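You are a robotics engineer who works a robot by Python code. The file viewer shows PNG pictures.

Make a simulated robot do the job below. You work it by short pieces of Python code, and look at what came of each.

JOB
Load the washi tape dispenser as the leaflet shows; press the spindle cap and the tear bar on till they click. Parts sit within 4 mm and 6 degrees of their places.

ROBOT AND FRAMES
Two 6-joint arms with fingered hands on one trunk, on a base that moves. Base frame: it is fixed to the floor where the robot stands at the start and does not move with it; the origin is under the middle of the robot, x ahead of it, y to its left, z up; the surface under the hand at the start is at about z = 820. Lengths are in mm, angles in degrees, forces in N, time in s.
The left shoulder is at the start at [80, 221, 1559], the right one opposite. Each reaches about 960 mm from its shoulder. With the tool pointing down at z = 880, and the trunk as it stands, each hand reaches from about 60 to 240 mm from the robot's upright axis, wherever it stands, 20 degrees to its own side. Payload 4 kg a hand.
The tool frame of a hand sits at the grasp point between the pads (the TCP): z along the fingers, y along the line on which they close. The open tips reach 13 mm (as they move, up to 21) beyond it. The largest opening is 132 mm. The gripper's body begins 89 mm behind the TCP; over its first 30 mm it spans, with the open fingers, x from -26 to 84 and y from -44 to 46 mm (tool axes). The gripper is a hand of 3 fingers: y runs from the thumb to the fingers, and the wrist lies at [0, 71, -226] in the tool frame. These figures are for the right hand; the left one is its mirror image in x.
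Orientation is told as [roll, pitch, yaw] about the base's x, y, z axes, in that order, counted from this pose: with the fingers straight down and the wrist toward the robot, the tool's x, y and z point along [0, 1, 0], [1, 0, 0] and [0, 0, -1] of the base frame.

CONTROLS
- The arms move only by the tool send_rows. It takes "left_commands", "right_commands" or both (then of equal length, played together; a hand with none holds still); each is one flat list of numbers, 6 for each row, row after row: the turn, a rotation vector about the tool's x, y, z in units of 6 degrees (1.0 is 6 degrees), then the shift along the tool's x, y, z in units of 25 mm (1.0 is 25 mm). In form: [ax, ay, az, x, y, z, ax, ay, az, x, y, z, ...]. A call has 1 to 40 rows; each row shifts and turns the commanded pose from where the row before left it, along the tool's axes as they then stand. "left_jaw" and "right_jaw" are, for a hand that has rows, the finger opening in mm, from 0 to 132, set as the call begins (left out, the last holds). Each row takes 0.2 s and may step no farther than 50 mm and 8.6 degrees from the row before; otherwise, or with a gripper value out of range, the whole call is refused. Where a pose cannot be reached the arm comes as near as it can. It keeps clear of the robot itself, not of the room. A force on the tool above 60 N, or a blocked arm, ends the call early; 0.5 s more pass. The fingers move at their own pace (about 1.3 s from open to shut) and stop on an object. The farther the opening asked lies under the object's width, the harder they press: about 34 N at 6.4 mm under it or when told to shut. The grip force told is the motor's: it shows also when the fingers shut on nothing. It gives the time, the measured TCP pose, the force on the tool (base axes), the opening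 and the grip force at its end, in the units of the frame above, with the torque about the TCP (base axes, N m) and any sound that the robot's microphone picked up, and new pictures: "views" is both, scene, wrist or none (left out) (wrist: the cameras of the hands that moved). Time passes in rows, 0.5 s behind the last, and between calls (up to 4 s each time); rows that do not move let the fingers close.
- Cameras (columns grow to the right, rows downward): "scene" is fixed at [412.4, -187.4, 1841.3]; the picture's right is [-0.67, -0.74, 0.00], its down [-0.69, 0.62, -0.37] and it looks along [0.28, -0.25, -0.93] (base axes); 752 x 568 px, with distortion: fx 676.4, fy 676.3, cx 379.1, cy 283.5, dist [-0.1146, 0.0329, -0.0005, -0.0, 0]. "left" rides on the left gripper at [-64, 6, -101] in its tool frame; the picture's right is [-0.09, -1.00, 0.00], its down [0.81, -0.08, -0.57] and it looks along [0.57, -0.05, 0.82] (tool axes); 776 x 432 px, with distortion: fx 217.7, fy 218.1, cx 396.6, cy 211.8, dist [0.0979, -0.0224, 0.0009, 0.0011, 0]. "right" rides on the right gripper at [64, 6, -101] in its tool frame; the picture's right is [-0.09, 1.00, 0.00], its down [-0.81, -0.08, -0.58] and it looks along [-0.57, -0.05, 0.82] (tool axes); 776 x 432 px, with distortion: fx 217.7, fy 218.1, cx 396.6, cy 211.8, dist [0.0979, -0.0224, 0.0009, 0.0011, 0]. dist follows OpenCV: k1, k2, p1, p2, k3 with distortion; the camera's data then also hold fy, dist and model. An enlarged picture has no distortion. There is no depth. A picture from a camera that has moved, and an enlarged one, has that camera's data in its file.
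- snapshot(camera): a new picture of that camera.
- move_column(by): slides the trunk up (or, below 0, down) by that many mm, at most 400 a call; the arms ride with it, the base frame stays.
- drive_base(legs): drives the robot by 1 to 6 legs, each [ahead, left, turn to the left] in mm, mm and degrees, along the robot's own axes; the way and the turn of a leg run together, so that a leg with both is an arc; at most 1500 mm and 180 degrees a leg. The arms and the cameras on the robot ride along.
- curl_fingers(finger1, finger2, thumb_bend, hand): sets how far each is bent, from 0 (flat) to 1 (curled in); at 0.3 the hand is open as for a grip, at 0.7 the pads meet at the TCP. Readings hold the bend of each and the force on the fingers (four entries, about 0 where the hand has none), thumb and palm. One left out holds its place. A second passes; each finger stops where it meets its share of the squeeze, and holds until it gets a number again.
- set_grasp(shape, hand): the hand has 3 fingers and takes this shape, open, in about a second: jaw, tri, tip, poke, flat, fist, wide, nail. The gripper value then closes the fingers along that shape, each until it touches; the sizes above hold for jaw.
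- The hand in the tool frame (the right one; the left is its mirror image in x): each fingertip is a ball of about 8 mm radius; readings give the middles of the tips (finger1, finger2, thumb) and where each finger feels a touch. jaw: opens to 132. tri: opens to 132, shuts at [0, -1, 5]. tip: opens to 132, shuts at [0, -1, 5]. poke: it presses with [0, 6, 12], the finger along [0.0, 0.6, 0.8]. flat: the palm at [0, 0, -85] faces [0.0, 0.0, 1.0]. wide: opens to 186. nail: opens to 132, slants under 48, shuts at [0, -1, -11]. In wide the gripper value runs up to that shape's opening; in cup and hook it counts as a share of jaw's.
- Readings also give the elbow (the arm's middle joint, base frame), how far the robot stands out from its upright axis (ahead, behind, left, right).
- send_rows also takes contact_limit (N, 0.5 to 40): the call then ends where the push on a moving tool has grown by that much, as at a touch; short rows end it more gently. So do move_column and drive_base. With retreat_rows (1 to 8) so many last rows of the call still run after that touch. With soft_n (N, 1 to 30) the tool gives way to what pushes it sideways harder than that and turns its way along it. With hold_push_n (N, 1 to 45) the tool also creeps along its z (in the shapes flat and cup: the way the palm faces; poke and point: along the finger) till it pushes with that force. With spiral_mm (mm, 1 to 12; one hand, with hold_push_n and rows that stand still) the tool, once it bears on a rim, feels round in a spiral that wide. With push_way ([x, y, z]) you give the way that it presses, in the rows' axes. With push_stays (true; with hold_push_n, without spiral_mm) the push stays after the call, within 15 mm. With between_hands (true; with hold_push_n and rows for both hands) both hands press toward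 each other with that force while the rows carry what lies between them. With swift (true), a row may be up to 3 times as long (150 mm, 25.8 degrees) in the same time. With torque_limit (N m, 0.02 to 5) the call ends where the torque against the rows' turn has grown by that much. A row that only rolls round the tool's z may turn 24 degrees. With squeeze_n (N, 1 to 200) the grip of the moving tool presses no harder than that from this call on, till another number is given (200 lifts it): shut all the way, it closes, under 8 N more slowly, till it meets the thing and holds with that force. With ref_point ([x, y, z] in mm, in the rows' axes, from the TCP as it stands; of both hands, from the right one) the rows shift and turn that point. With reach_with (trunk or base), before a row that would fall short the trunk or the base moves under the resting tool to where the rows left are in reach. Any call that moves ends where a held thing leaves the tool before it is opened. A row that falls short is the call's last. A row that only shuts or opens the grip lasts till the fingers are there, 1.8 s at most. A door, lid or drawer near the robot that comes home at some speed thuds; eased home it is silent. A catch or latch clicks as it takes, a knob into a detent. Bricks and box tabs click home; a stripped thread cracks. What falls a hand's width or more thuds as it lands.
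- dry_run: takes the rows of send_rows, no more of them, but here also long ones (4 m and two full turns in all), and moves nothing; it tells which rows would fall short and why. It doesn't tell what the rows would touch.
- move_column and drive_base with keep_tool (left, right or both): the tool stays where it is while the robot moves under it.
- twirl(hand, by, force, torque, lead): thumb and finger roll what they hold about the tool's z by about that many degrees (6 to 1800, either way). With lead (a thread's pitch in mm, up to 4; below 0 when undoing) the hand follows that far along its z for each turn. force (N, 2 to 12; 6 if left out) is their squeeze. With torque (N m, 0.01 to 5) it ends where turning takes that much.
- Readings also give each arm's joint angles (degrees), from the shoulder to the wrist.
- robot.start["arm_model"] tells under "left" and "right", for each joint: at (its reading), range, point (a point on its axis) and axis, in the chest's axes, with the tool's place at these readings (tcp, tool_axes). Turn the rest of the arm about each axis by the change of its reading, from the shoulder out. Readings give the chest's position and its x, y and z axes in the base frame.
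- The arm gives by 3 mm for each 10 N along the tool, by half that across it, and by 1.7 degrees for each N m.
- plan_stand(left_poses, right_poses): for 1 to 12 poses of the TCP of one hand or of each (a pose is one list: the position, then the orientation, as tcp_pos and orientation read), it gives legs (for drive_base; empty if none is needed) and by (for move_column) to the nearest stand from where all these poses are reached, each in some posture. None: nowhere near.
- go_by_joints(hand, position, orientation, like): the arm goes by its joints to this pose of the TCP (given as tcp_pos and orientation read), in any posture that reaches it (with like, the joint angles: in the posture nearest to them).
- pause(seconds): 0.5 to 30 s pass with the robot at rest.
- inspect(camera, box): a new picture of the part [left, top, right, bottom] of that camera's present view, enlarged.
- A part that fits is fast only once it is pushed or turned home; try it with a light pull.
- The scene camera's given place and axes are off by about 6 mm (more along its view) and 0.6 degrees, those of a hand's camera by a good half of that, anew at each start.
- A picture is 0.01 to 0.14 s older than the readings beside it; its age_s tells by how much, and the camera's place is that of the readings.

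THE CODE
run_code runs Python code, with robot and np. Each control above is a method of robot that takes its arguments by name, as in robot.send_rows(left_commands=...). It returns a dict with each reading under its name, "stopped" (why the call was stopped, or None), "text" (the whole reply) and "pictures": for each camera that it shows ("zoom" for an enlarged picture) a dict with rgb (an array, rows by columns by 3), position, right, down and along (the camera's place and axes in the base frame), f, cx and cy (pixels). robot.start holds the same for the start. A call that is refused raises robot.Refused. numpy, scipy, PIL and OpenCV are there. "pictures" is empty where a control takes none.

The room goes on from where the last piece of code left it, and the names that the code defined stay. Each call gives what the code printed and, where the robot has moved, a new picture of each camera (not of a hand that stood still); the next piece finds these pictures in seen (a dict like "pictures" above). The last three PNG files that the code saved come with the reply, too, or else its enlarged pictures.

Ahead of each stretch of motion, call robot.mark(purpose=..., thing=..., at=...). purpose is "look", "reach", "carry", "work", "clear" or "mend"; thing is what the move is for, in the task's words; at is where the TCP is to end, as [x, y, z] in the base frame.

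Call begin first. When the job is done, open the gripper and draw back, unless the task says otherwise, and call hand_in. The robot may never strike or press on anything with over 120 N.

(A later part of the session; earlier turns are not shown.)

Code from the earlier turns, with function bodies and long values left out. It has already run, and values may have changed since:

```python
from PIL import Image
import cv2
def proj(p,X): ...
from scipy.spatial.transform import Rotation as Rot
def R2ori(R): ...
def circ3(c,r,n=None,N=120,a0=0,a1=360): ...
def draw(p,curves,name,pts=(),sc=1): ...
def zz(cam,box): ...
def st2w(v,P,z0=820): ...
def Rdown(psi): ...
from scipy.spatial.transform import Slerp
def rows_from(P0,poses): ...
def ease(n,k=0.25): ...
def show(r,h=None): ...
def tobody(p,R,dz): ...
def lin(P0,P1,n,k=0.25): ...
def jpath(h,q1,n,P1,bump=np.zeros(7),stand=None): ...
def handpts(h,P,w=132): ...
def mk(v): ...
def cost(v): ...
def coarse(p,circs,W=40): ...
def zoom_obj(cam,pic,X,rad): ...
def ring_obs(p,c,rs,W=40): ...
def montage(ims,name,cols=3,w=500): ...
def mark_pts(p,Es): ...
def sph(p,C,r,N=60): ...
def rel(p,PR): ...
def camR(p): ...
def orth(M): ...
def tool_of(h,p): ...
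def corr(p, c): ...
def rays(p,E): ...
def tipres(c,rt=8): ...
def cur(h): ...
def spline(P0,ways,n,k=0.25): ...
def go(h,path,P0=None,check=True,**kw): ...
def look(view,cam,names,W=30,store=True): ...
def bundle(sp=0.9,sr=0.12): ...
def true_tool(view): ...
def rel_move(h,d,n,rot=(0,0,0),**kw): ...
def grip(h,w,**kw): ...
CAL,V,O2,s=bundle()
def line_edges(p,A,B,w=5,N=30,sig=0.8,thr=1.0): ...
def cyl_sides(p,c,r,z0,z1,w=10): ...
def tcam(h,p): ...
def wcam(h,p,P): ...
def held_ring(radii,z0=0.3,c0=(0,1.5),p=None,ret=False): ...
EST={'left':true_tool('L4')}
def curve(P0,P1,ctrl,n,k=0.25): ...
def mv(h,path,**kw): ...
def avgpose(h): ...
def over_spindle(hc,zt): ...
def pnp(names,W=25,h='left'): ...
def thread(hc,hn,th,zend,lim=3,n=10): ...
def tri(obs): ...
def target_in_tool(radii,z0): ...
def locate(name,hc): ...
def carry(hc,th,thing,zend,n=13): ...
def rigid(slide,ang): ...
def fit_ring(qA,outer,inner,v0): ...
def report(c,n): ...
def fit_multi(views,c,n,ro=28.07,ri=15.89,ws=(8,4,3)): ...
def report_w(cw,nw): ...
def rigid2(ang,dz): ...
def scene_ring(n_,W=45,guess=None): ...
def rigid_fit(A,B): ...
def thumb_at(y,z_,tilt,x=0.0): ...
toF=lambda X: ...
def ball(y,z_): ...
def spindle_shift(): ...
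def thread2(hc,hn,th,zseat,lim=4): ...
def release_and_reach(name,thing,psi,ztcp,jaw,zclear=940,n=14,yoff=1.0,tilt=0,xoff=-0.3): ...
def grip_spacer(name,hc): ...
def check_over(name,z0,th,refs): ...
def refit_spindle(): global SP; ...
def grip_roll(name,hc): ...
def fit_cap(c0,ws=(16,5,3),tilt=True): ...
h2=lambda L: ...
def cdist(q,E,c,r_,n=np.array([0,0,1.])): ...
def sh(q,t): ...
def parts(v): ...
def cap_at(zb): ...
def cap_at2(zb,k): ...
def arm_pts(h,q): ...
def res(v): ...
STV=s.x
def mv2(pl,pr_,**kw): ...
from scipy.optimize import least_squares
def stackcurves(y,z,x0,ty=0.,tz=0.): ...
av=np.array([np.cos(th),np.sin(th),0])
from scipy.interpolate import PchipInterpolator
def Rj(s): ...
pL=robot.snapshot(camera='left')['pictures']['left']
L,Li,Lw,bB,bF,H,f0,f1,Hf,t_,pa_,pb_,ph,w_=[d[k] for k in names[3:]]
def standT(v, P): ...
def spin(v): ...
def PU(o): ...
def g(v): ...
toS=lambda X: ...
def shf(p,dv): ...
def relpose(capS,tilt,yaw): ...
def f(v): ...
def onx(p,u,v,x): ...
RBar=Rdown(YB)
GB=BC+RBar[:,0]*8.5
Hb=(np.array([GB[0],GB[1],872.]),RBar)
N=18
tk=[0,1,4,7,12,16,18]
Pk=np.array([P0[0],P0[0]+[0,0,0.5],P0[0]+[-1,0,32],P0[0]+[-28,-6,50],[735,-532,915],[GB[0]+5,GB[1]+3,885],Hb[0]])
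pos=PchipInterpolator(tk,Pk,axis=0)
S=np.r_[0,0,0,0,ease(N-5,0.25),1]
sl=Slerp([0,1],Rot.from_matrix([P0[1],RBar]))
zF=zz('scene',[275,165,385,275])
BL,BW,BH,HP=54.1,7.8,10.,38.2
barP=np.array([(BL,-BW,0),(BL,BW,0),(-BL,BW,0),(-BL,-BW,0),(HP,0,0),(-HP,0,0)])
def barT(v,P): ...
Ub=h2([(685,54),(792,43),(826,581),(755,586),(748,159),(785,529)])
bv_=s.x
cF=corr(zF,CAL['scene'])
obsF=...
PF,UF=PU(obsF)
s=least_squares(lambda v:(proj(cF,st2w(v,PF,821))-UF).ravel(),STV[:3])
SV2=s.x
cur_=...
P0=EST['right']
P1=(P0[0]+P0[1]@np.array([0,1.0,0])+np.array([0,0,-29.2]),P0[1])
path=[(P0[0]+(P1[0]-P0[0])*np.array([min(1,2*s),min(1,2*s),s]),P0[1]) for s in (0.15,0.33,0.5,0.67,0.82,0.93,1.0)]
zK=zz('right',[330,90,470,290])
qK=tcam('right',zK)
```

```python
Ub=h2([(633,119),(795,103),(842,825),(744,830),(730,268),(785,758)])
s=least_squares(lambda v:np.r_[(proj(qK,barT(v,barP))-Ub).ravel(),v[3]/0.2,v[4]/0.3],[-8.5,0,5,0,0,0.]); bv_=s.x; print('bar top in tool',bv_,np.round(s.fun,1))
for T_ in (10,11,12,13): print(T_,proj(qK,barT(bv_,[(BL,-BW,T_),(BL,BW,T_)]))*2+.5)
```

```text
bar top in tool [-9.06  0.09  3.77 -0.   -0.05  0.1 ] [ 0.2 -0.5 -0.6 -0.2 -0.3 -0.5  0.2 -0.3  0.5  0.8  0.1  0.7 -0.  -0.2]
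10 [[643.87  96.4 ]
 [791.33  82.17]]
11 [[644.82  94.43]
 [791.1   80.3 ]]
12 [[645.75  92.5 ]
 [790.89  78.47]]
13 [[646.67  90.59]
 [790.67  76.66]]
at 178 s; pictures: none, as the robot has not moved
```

```python
P0=EST['right']
r=mv('right',[(P0[0]+[0,0,-0.8],P0[1]),(P0[0]+[0,0,-1.5],P0[1])],contact_limit=1.8)
r=grip('right',8,squeeze_n=6); print(r.get('right_touch'))
zK=zz('right',[330,90,470,290]); qK=tcam('right',zK)
Image.fromarray(cv2.resize(zK['rgb'],None,fx=2,fy=2,interpolation=cv2.INTER_CUBIC)).save('a.png')
```

```text
stopped: None t 179.1
right [674.9, -569.7, 843.8] [0.3, -0.2, 118.0] F [-0.1, -0.1, 0.2] T [0.0, 0.01, 0.01] w 25.3 g 0.1 
   tips [[11.6, 22.4, 5.3], [-12.1, 20.9, 5.5], [0.4, -22.2, 4.3]] ff [0.3, 0.1, 0.0, 0.0, 0.0, 0.0] q [-22.4, 12.9, 0.0, 87.4, -9.4, -61.5, -165.8]
  | right joints allow a turn about the tool's z of: [110.0, 0.0]
  | robot x, y, heading: [525.1, -9.7, -72.0]
  | chest position: [524.6, -10.5, 1403.1]
stopped: None t 180.3
right [675.1, -569.9, 843.6] [0.3, -0.2, 118.0] F [-0.8, 0.4, 0.0] T [-0.02, 0.02, 0.04] w 11.5 g 5.6 
   tips [[11.8, 13.7, 6.5], [-12.0, 14.0, 4.9], [0.6, -14.5, 3.9]] ff [3.2, 3.1, 0.0, 0.1, 6.3, 0.1] q [-22.5, 13.0, 0.0, 87.4, -9.4, -61.5, -165.8]
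  | right joints allow a turn about the tool's z of: [110.0, 0.0]
  | robot x, y, heading: [525.1, -9.7, -72.0]
  | chest position: [524.7, -10.5, 1403.1]
[[12.2, 7.7, 5.8], [-11.9, 8.3, 5.1], [-0.2, -7.6, 3.2]]
at 180 s; pictures: scene, right, a.png
```

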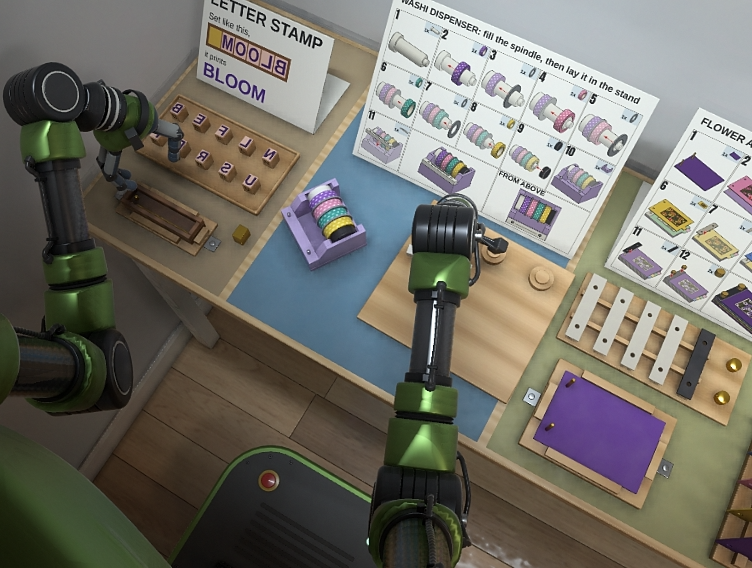

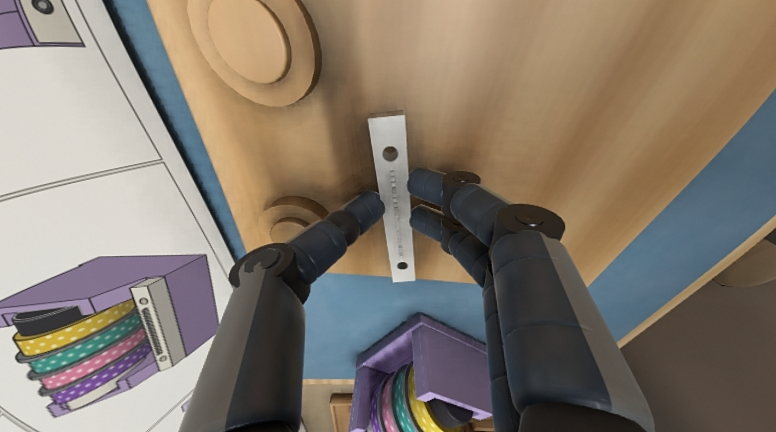

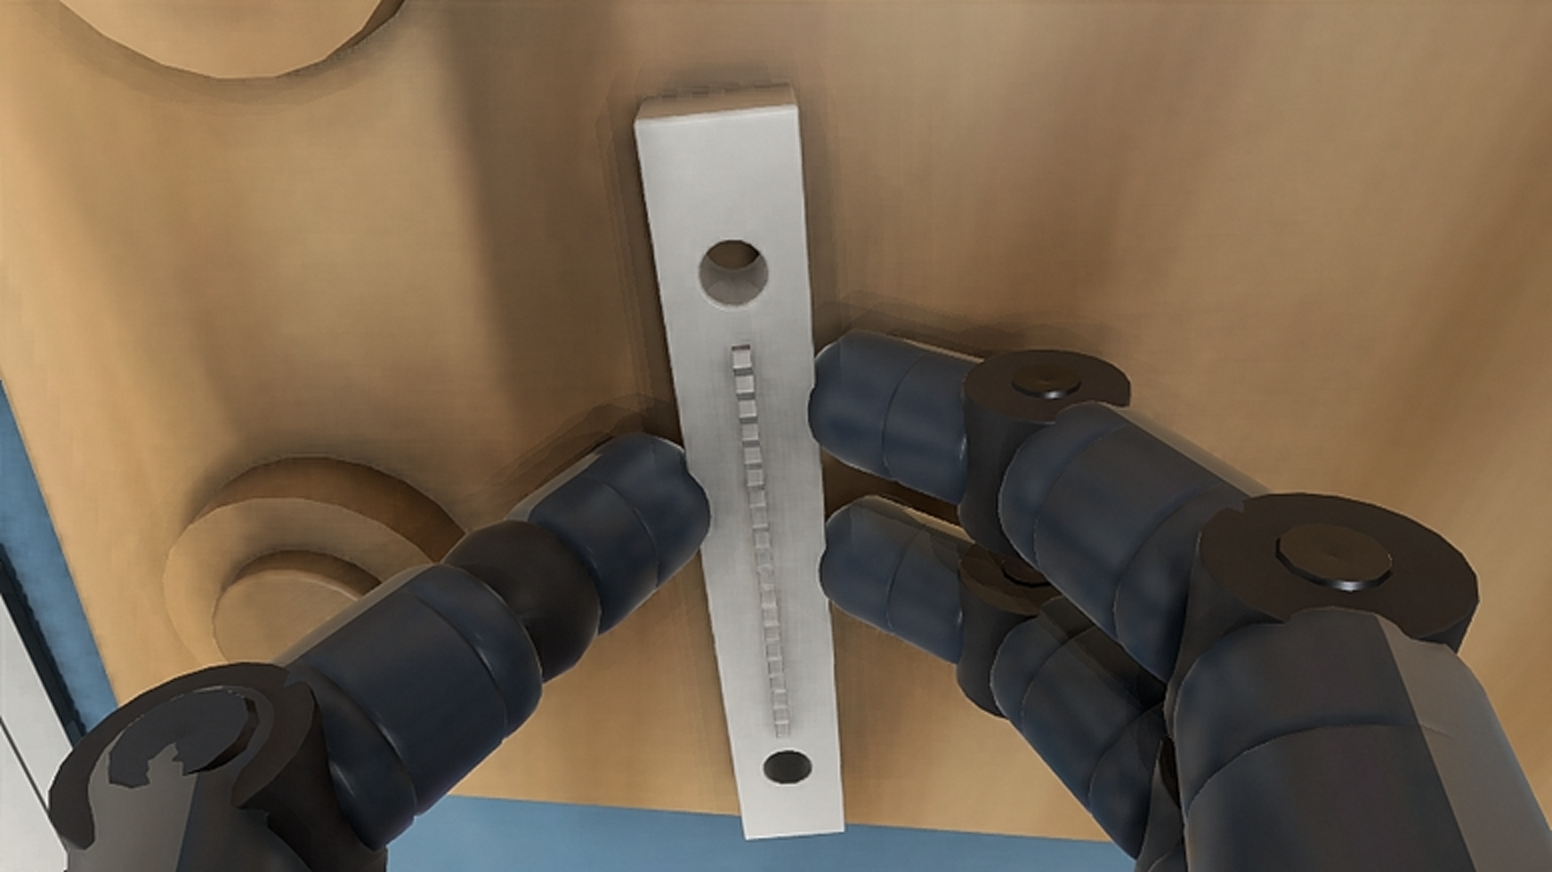

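```python
th=np.radians(SV2[2]); av=np.array([np.cos(th),np.sin(th),0]); bv=np.array([np.sin(th),-np.cos(th),0]); SC=np.array([SV2[0],SV2[1],821.])
RD=Rdown(SV2[2]-90)
Hp=(SC+av*9.1+bv*60.3+np.array([0,0,61.5]),RD)
robot.mark(purpose='carry',thing='tear bar',at=[float(x) for x in Hp[0]])
P0=EST['right']
r=mv('right',lin(P0,(P0[0]+[0,0,22],P0[1]),3)); print(r.get('right_touch'))
zK=zz('right',[330,90,470,290]); qK=tcam('right',zK)
Image.fromarray(cv2.resize(zK['rgb'],None,fx=2,fy=2,interpolation=cv2.INTER_CUBIC)).save('a.png')
```

```text
stopped: None t 181.4
right [674.7, -568.0, 864.5] [0.3, -0.2, 118.0] F [-0.4, 0.5, -0.4] T [0.0, -0.01, -0.02] w 10.8 g 5.9 
   tips [[11.8, 13.7, 6.5], [-12.0, 14.0, 4.9], [0.6, -14.5, 3.9]] ff [3.1, 3.1, 0.1, 0.1, 6.2, 0.1] q [-22.5, 13.3, 0.0, 90.5, -9.1, -64.9, -166.4]
  | right joints allow a turn about the tool's z of: [100.0, 0.0]
  | robot x, y, heading: [525.1, -9.7, -72.0]
  | chest position: [524.7, -10.5, 1403.1]
[[11.1, 7.2, 6.1], [-11.6, 7.9, 5.1], [0.2, -7.6, 4.2]]
at 181 s; pictures: scene, right, a.png
```

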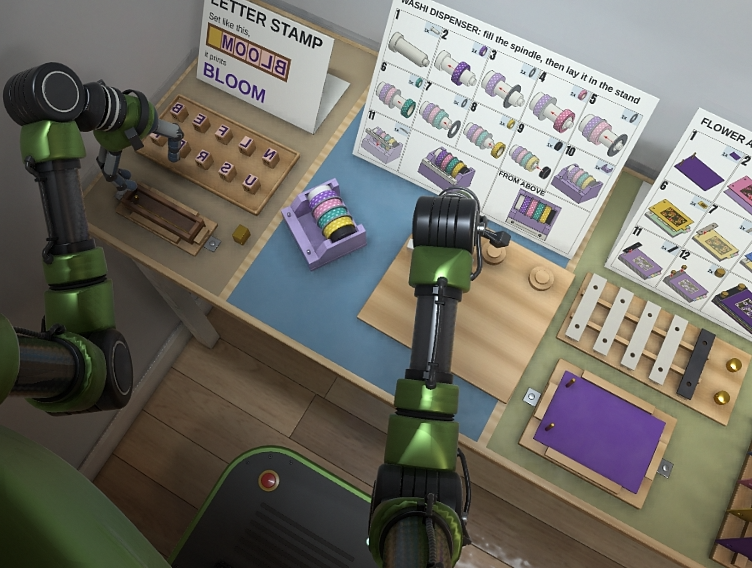

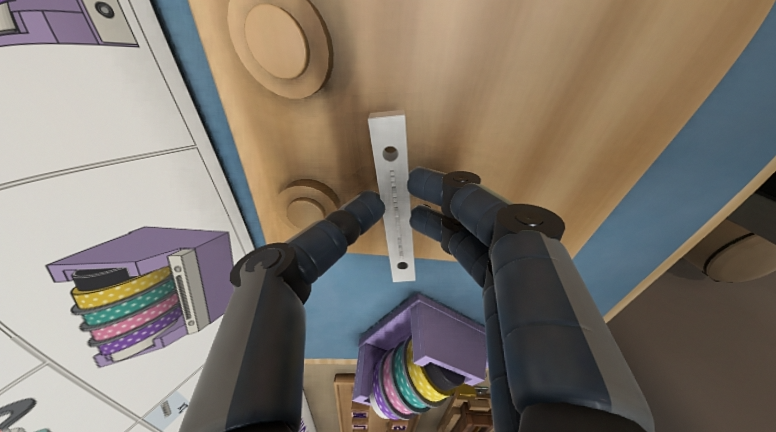

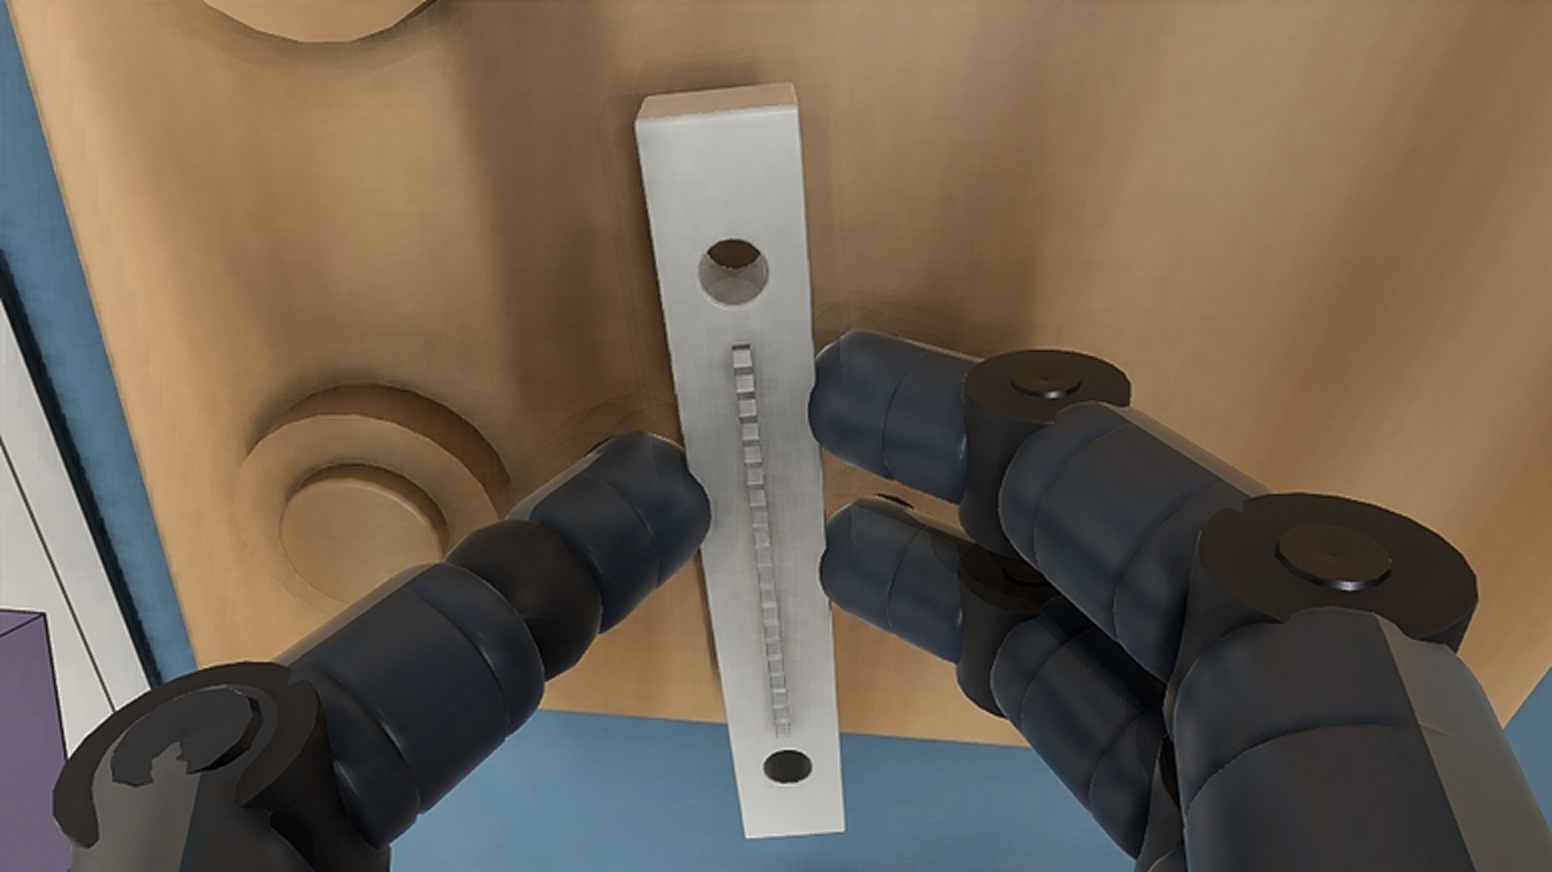

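```python
P0=EST['right']; N=18
tk=[0,3,7,11,15,18]
Pk=np.array([P0[0],[685,-558,892],[735,-503,912],[800,-445,913],[846,-419,899],Hp[0]])
pos=PchipInterpolator(tk,Pk,axis=0)
S=np.r_[ease(N-2,0.25),1,1]; sl=Slerp([0,1],Rot.from_matrix([P0[1],RD]))
path=[(pos(i+1),sl(min(S[i],1)).as_matrix()) for i in range(N)]
Bp=np.array([(x,y,13.) for x in np.linspace(-63,45,20) for y in (-8,8)]+[(0,-24,15),(12,22,15),(-12,22,15)])
def standH(X):
    d=X-SC; a=d@av; b=d@bv; h=np.zeros(len(X))
    h[(np.abs(a)<58)&(b>-38)&(b<71)]=43
    h[(np.abs(a)<58)&(b>-38)&(b<48)]=55
    h[(np.abs(a)<52)&(np.abs(b)<31)]=72
    return h+821
for P in path:
    X=P[0]+Bp@P[1].T; print(np.round(P[0]),'clear',round((X[:,2]-standH(X)).min()))
r=mv('right',path); print(r.get('right_touch'))
zK=zz('right',[230,70,470,330]); qK=tcam('right',zK)
Image.fromarray(cv2.resize(zK['rgb'],None,fx=2,fy=2,interpolation=cv2.INTER_CUBIC)).save('a.png')
```

```text
[ 676. -568.  874.] clear 38
[ 680. -564.  884.] clear 48
[ 685. -558.  892.] clear 56
[ 693. -549.  899.] clear 63
[ 705. -535.  905.] clear 69
[ 720. -518.  910.] clear 74
[ 735. -503.  912.] clear 6
[ 751. -488.  912.] clear 6
[ 768. -471.  913.] clear 7
[ 785. -456.  913.] clear 7
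[ 800. -445.  913.] clear 5
[ 814. -436.  912.] clear 4
[ 828. -428.  908.] clear 0
[ 839. -422.  904.] clear -4
[ 846. -419.  899.] clear 8
[ 850. -418.  894.] clear 3
[ 852. -417.  889.] clear -2
[ 853. -417.  882.] clear -8
stopped: None t 185.6
right [853.4, -418.7, 881.3] [0.3, 0.1, 75.9] F [0.0, 0.9, 0.0] T [-0.02, -0.01, 0.01] w 10.8 g 6.0 
   tips [[11.8, 13.7, 6.5], [-12.0, 14.0, 4.9], [0.6, -14.5, 3.9]] ff [3.0, 3.1, 0.1, 0.0, 6.2, 0.0] q [-51.7, 30.4, 0.0, 67.8, -39.9, -92.6, -99.9]
  | right joints allow a turn about the tool's z of: [50.0, -70.0]
  | robot x, y, heading: [525.1, -9.7, -72.0]
  | chest position: [526.5, -9.6, 1403.0]
[[11.9, 8.1, 6.0], [-12.1, 8.1, 4.4], [-0.1, -8.0, 4.6]]
at 186 s; pictures: scene, right, a.png
```

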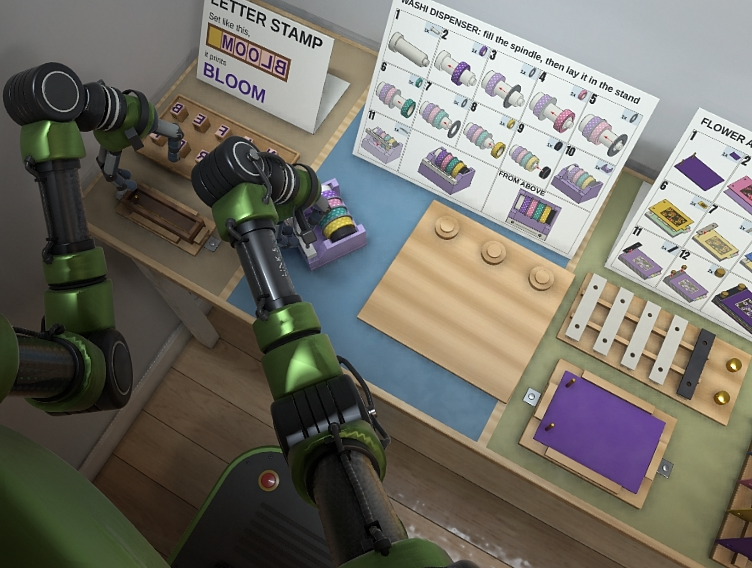

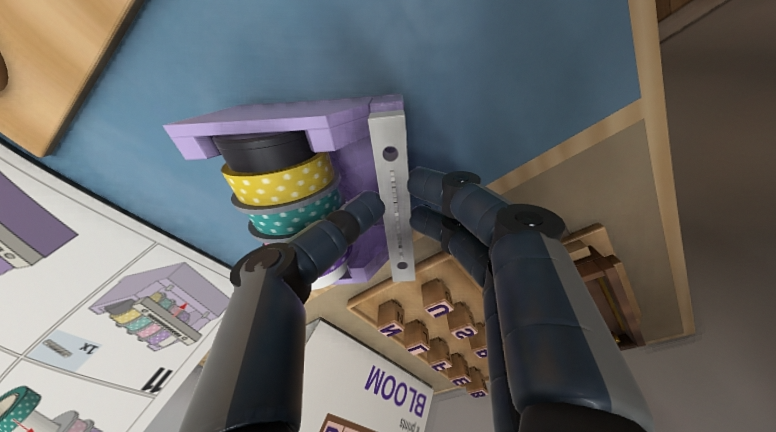

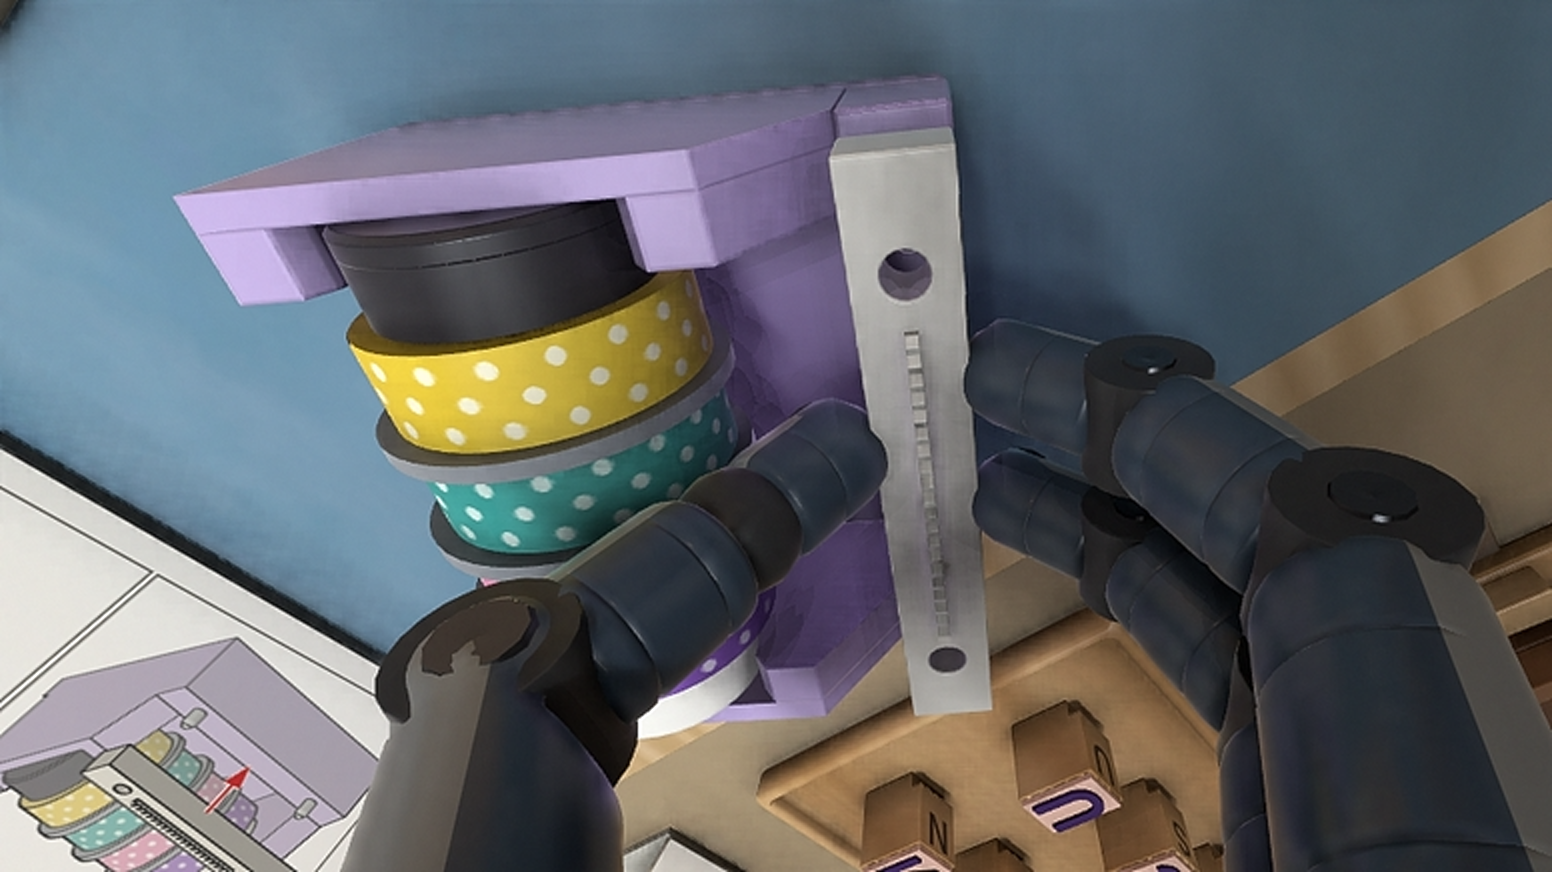

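```python
zD=zz('right',[300,85,440,175]); qD=tcam('right',zD)
Image.fromarray(cv2.resize(zD['rgb'],None,fx=2,fy=2,interpolation=cv2.INTER_CUBIC)).save('a.png')
zG=zz('right',[330,225,430,295]); qG=tcam('right',zG)
Image.fromarray(cv2.resize(zG['rgb'],None,fx=2,fy=2,interpolation=cv2.INTER_CUBIC)).save('b.png')
u=proj(corr(pL,CAL['left']),SC+bv*60+[0,0,40])[0]
zE=zz('left',[u[0]-35,u[1]-35,u[0]+35,u[1]+35]); Image.fromarray(cv2.resize(zE['rgb'],None,fx=2,fy=2,interpolation=cv2.INTER_CUBIC)).save('c.png')
```

```text
at 186 s; pictures: a.png, b.png, c.png
```

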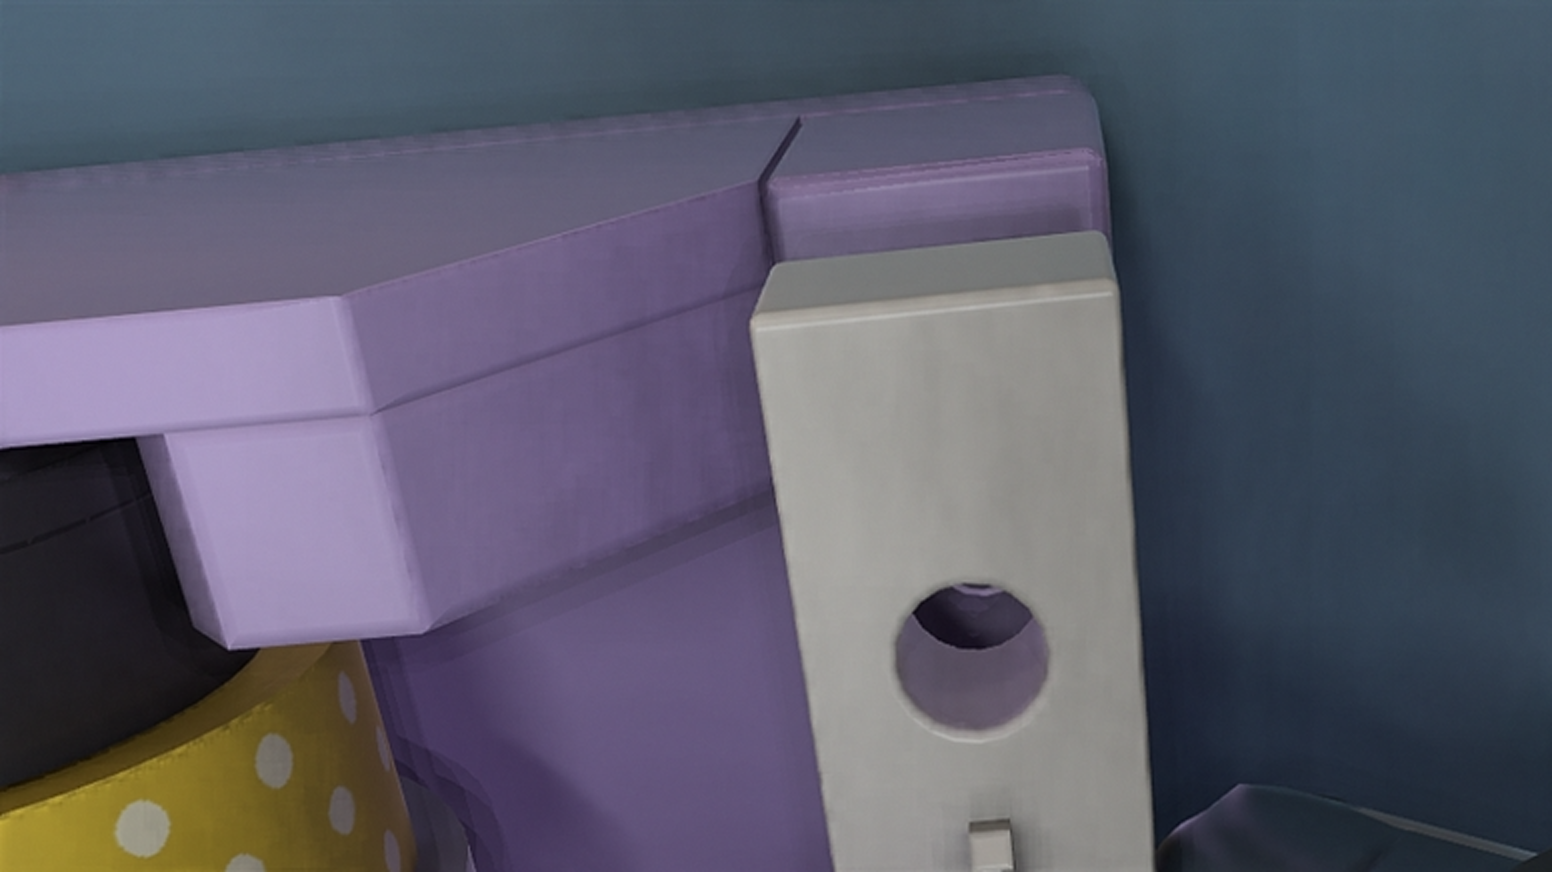

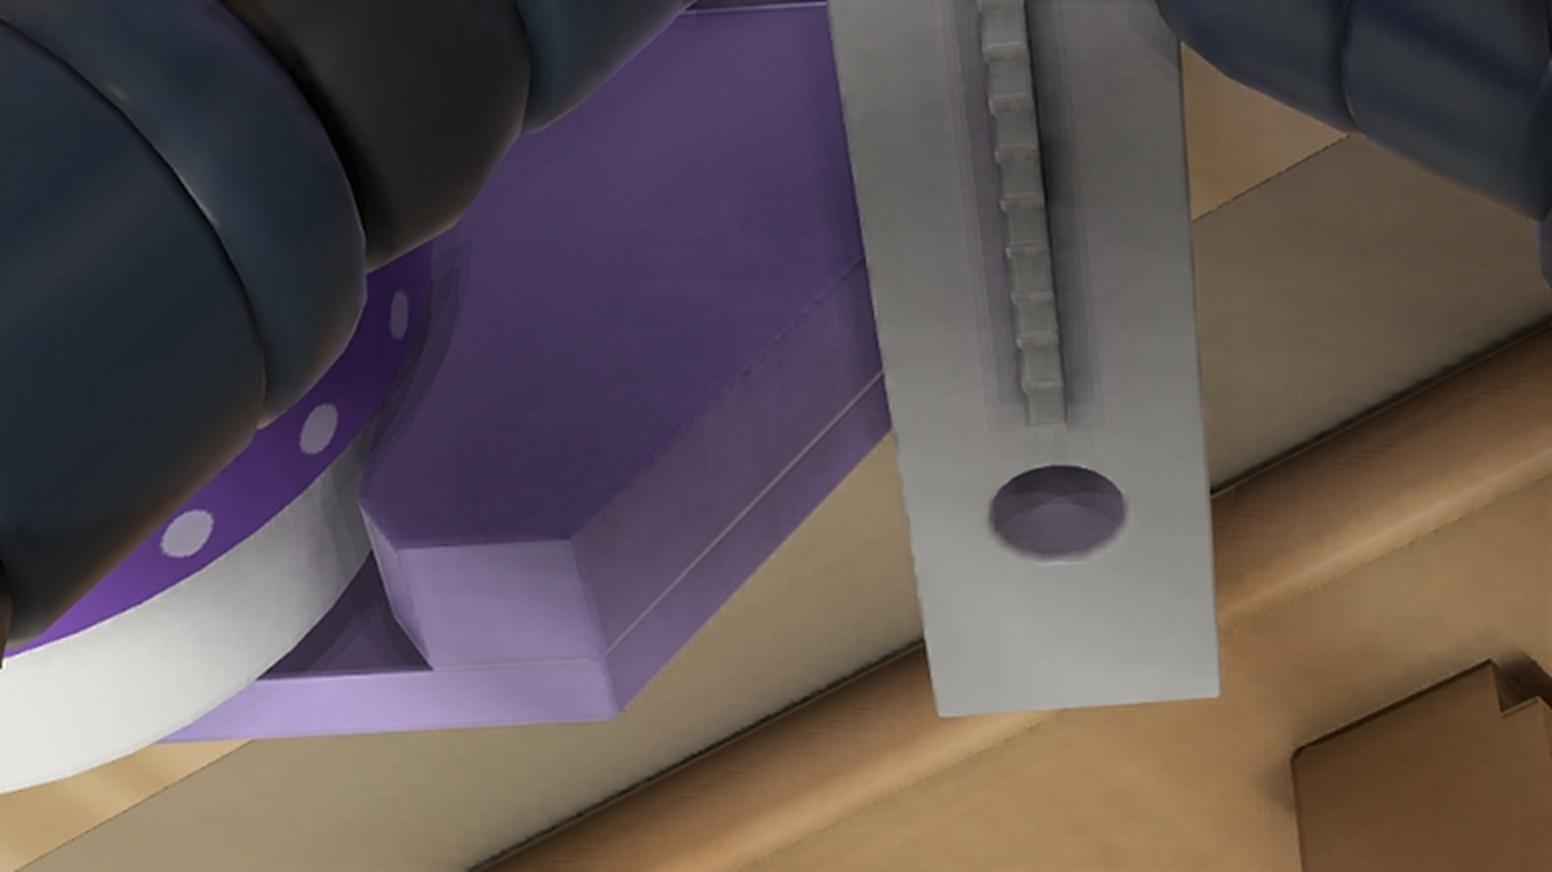

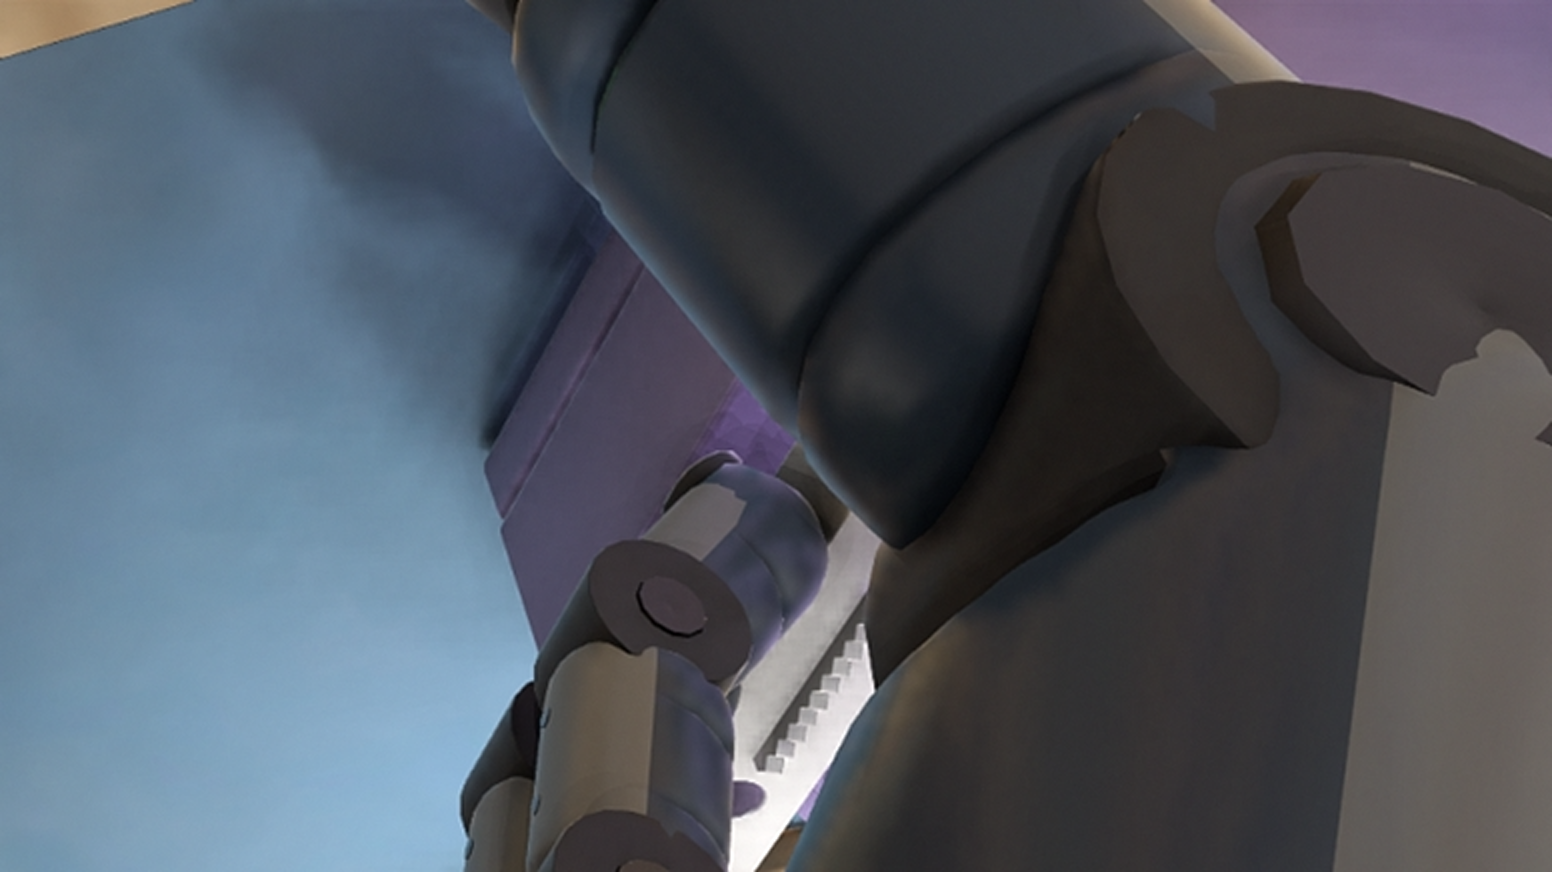

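```python
oD=[((L,bF,H),(338,294)),((Lw,bF,H),(372,413)),((Li,bF,H),(425,633)),((L,f0,Hf),(760,180)),((L,f1,Hf),(1103,148)),((Lw,w_,H),(163,433)),((Li,w_,H),(230,649))]
oK=[((L,bB,H),(173,196)),((Lw,bB,H),(196,234)),((Li,bB,H),(240,305))]
oG=[((-Li,bF,H),(572,540)),((-Lw,bF,H),(604,657)),((-L,bF,H),(617,718)),((-Li,w_,H),(398,547)),((-Lw,w_,H),(432,668))]
def resmm(qq,X,U): return ((proj(qq,X)-U)*(np.linalg.norm(X-qq['position'],axis=1)/qq['f'])[:,None]).ravel()
def f(v): return np.r_[np.concatenate([resmm(qq,standT(v,PU(o)[0]),PU(o)[1]) for qq,o in ((qD,oD),(qK,oK),(qG,oG))]),v[3:5]*0.5]
s=least_squares(f,[-9,-60,60,0,0,0.]); sv=s.x; print('stand',sv,np.round(s.fun,2))
bD=[((BL,-BW,0),(750,320)),((BL,BW,0),(1118,286)),((BL,-BW,10),(774,263)),((BL,BW,10),(1104,231)),((HP,0,0),(972,660))]
bG=[((-HP,0,0),(1058,513)),((-BL,-BW,0),(938,717)),((-BL,BW,0),(1220,697))]
s=least_squares(lambda v:np.concatenate([resmm(qq,barT(v,PU(o)[0]),PU(o)[1]) for qq,o in ((qD,bD),(qG,bG))]),[-9,0,3,0,0,0.]); bv_=s.x; print('bar',bv_,np.round(s.fun,2))
pins=standT(sv,[(pa_,pb_,Hf+ph),(-pa_,pb_,Hf+ph)]); holes=barT(bv_,[(HP,0,10),(-HP,0,10)]); print('pins',pins,'holes',holes,'pin-hole',pins-holes)
ez=np.array([0,0,1.])
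draw(qD,[circ3(pins[0],2),circ3(pins[0]+ez*1,3),circ3(holes[0],3.5),circ3(holes[0]-ez*10,3.5)],'a.png',sc=2)
```

```text
stand [ -8.68 -59.92  59.31  -0.01  -0.55   0.43] [ 0.37  0.27  0.08  0.02  0.08 -0.25  0.38  0.   -0.01  0.06 -0.35 -0.03 -0.5  -0.21 -0.03  0.26  0.02  0.07 -0.01 -0.18  0.22 -0.02  0.06  0.08  0.1  -0.28
 -0.24  0.15 -0.15 -0.02 -0.   -0.28]
bar [-8.94  0.47  2.01  0.77  0.03  0.1 ] [ 0.01 -0.15 -0.04 -0.24 -0.17  0.2   0.19  0.13  0.03  0.09 -0.02  0.07  0.1  -0.08 -0.1  -0.01]
pins [[ 29.45   0.91  17.26]
 [-46.9    0.34  16.53]] holes [[ 29.27   0.41  11.99]
 [-47.13   0.27  12.03]] pin-hole [[0.18 0.51 5.27]
 [0.24 0.07 4.5 ]]
at 186 s; pictures: a.png
```

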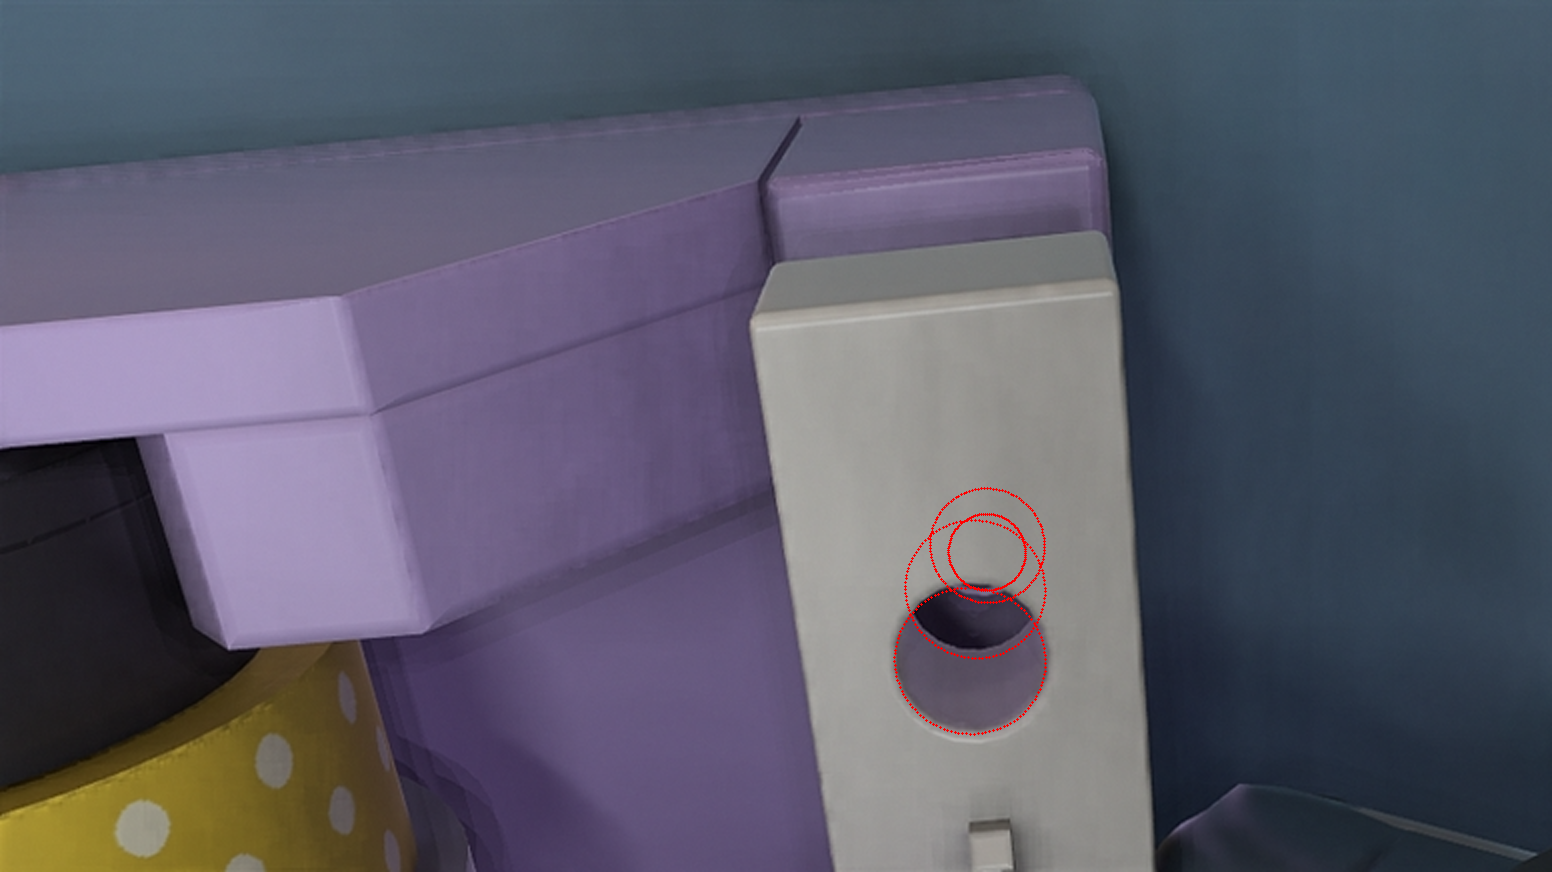

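```python
P0=EST['right']; R1=P0[1]@Rot.from_rotvec(np.radians([0,-0.4,0.25])).as_matrix()
off=P0[1]@np.array([0.3,-0.1,0])
path=[(P0[0]+off+[0,0,-dz],R1) for dz in (2,4,6,8,10,12,13.5,15)]
robot.mark(purpose='carry',thing='tear bar',at=[float(x) for x in path[-1][0]])
r=mv('right',path,contact_limit=3); print(r.get('right_touch'))
zD=zz('right',[300,85,440,175]); qD=tcam('right',zD)
Image.fromarray(cv2.resize(zD['rgb'],None,fx=2,fy=2,interpolation=cv2.INTER_CUBIC)).save('a.png')
zK=zz('right',[230,70,470,330]); qK=tcam('right',zK)
Image.fromarray(cv2.resize(zK['rgb'],None,fx=2,fy=2,interpolation=cv2.INTER_CUBIC)).save('b.png')
zF=zz('scene',[275,205,345,280]); Image.fromarray(cv2.resize(zF['rgb'],None,fx=2,fy=2,interpolation=cv2.INTER_CUBIC)).save('c.png')
```

```text
stopped: stopped in row 8 (right hand): the force on the tool changed by as much as was asked; the commanded pose now lies on the row's line, as far along as the tool got t 187.9
right [854.0, -416.3, 871.7] [0.0, 0.1, 75.5] F [-0.6, 2.2, 0.8] T [0.06, 0.0, 0.01] w 11.0 g 6.0 
   tips [[11.8, 13.7, 6.5], [-12.0, 14.0, 4.9], [0.1, -14.0, 3.8]] ff [3.8, 3.8, 0.0, 0.0, 5.9, 0.1] q [-51.7, 30.2, 0.0, 66.2, -40.0, -91.2, -98.2]
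  | right joints allow a turn about the tool's z of: [60.0, -70.0]
  | robot x, y, heading: [525.1, -9.7, -72.0]
  | chest position: [526.3, -9.2, 1402.9]
  | heard: snap
  | stopped in row 8 (right hand): the force on the tool changed by as much as was asked; the commanded pose now lies on the row's line, as far along as the tool got
[[10.9, 8.4, 6.0], [-12.3, 8.1, 5.3], [-0.1, -7.3, 4.4]]
at 188 s; pictures: scene, right, a.png, b.png, c.png
```

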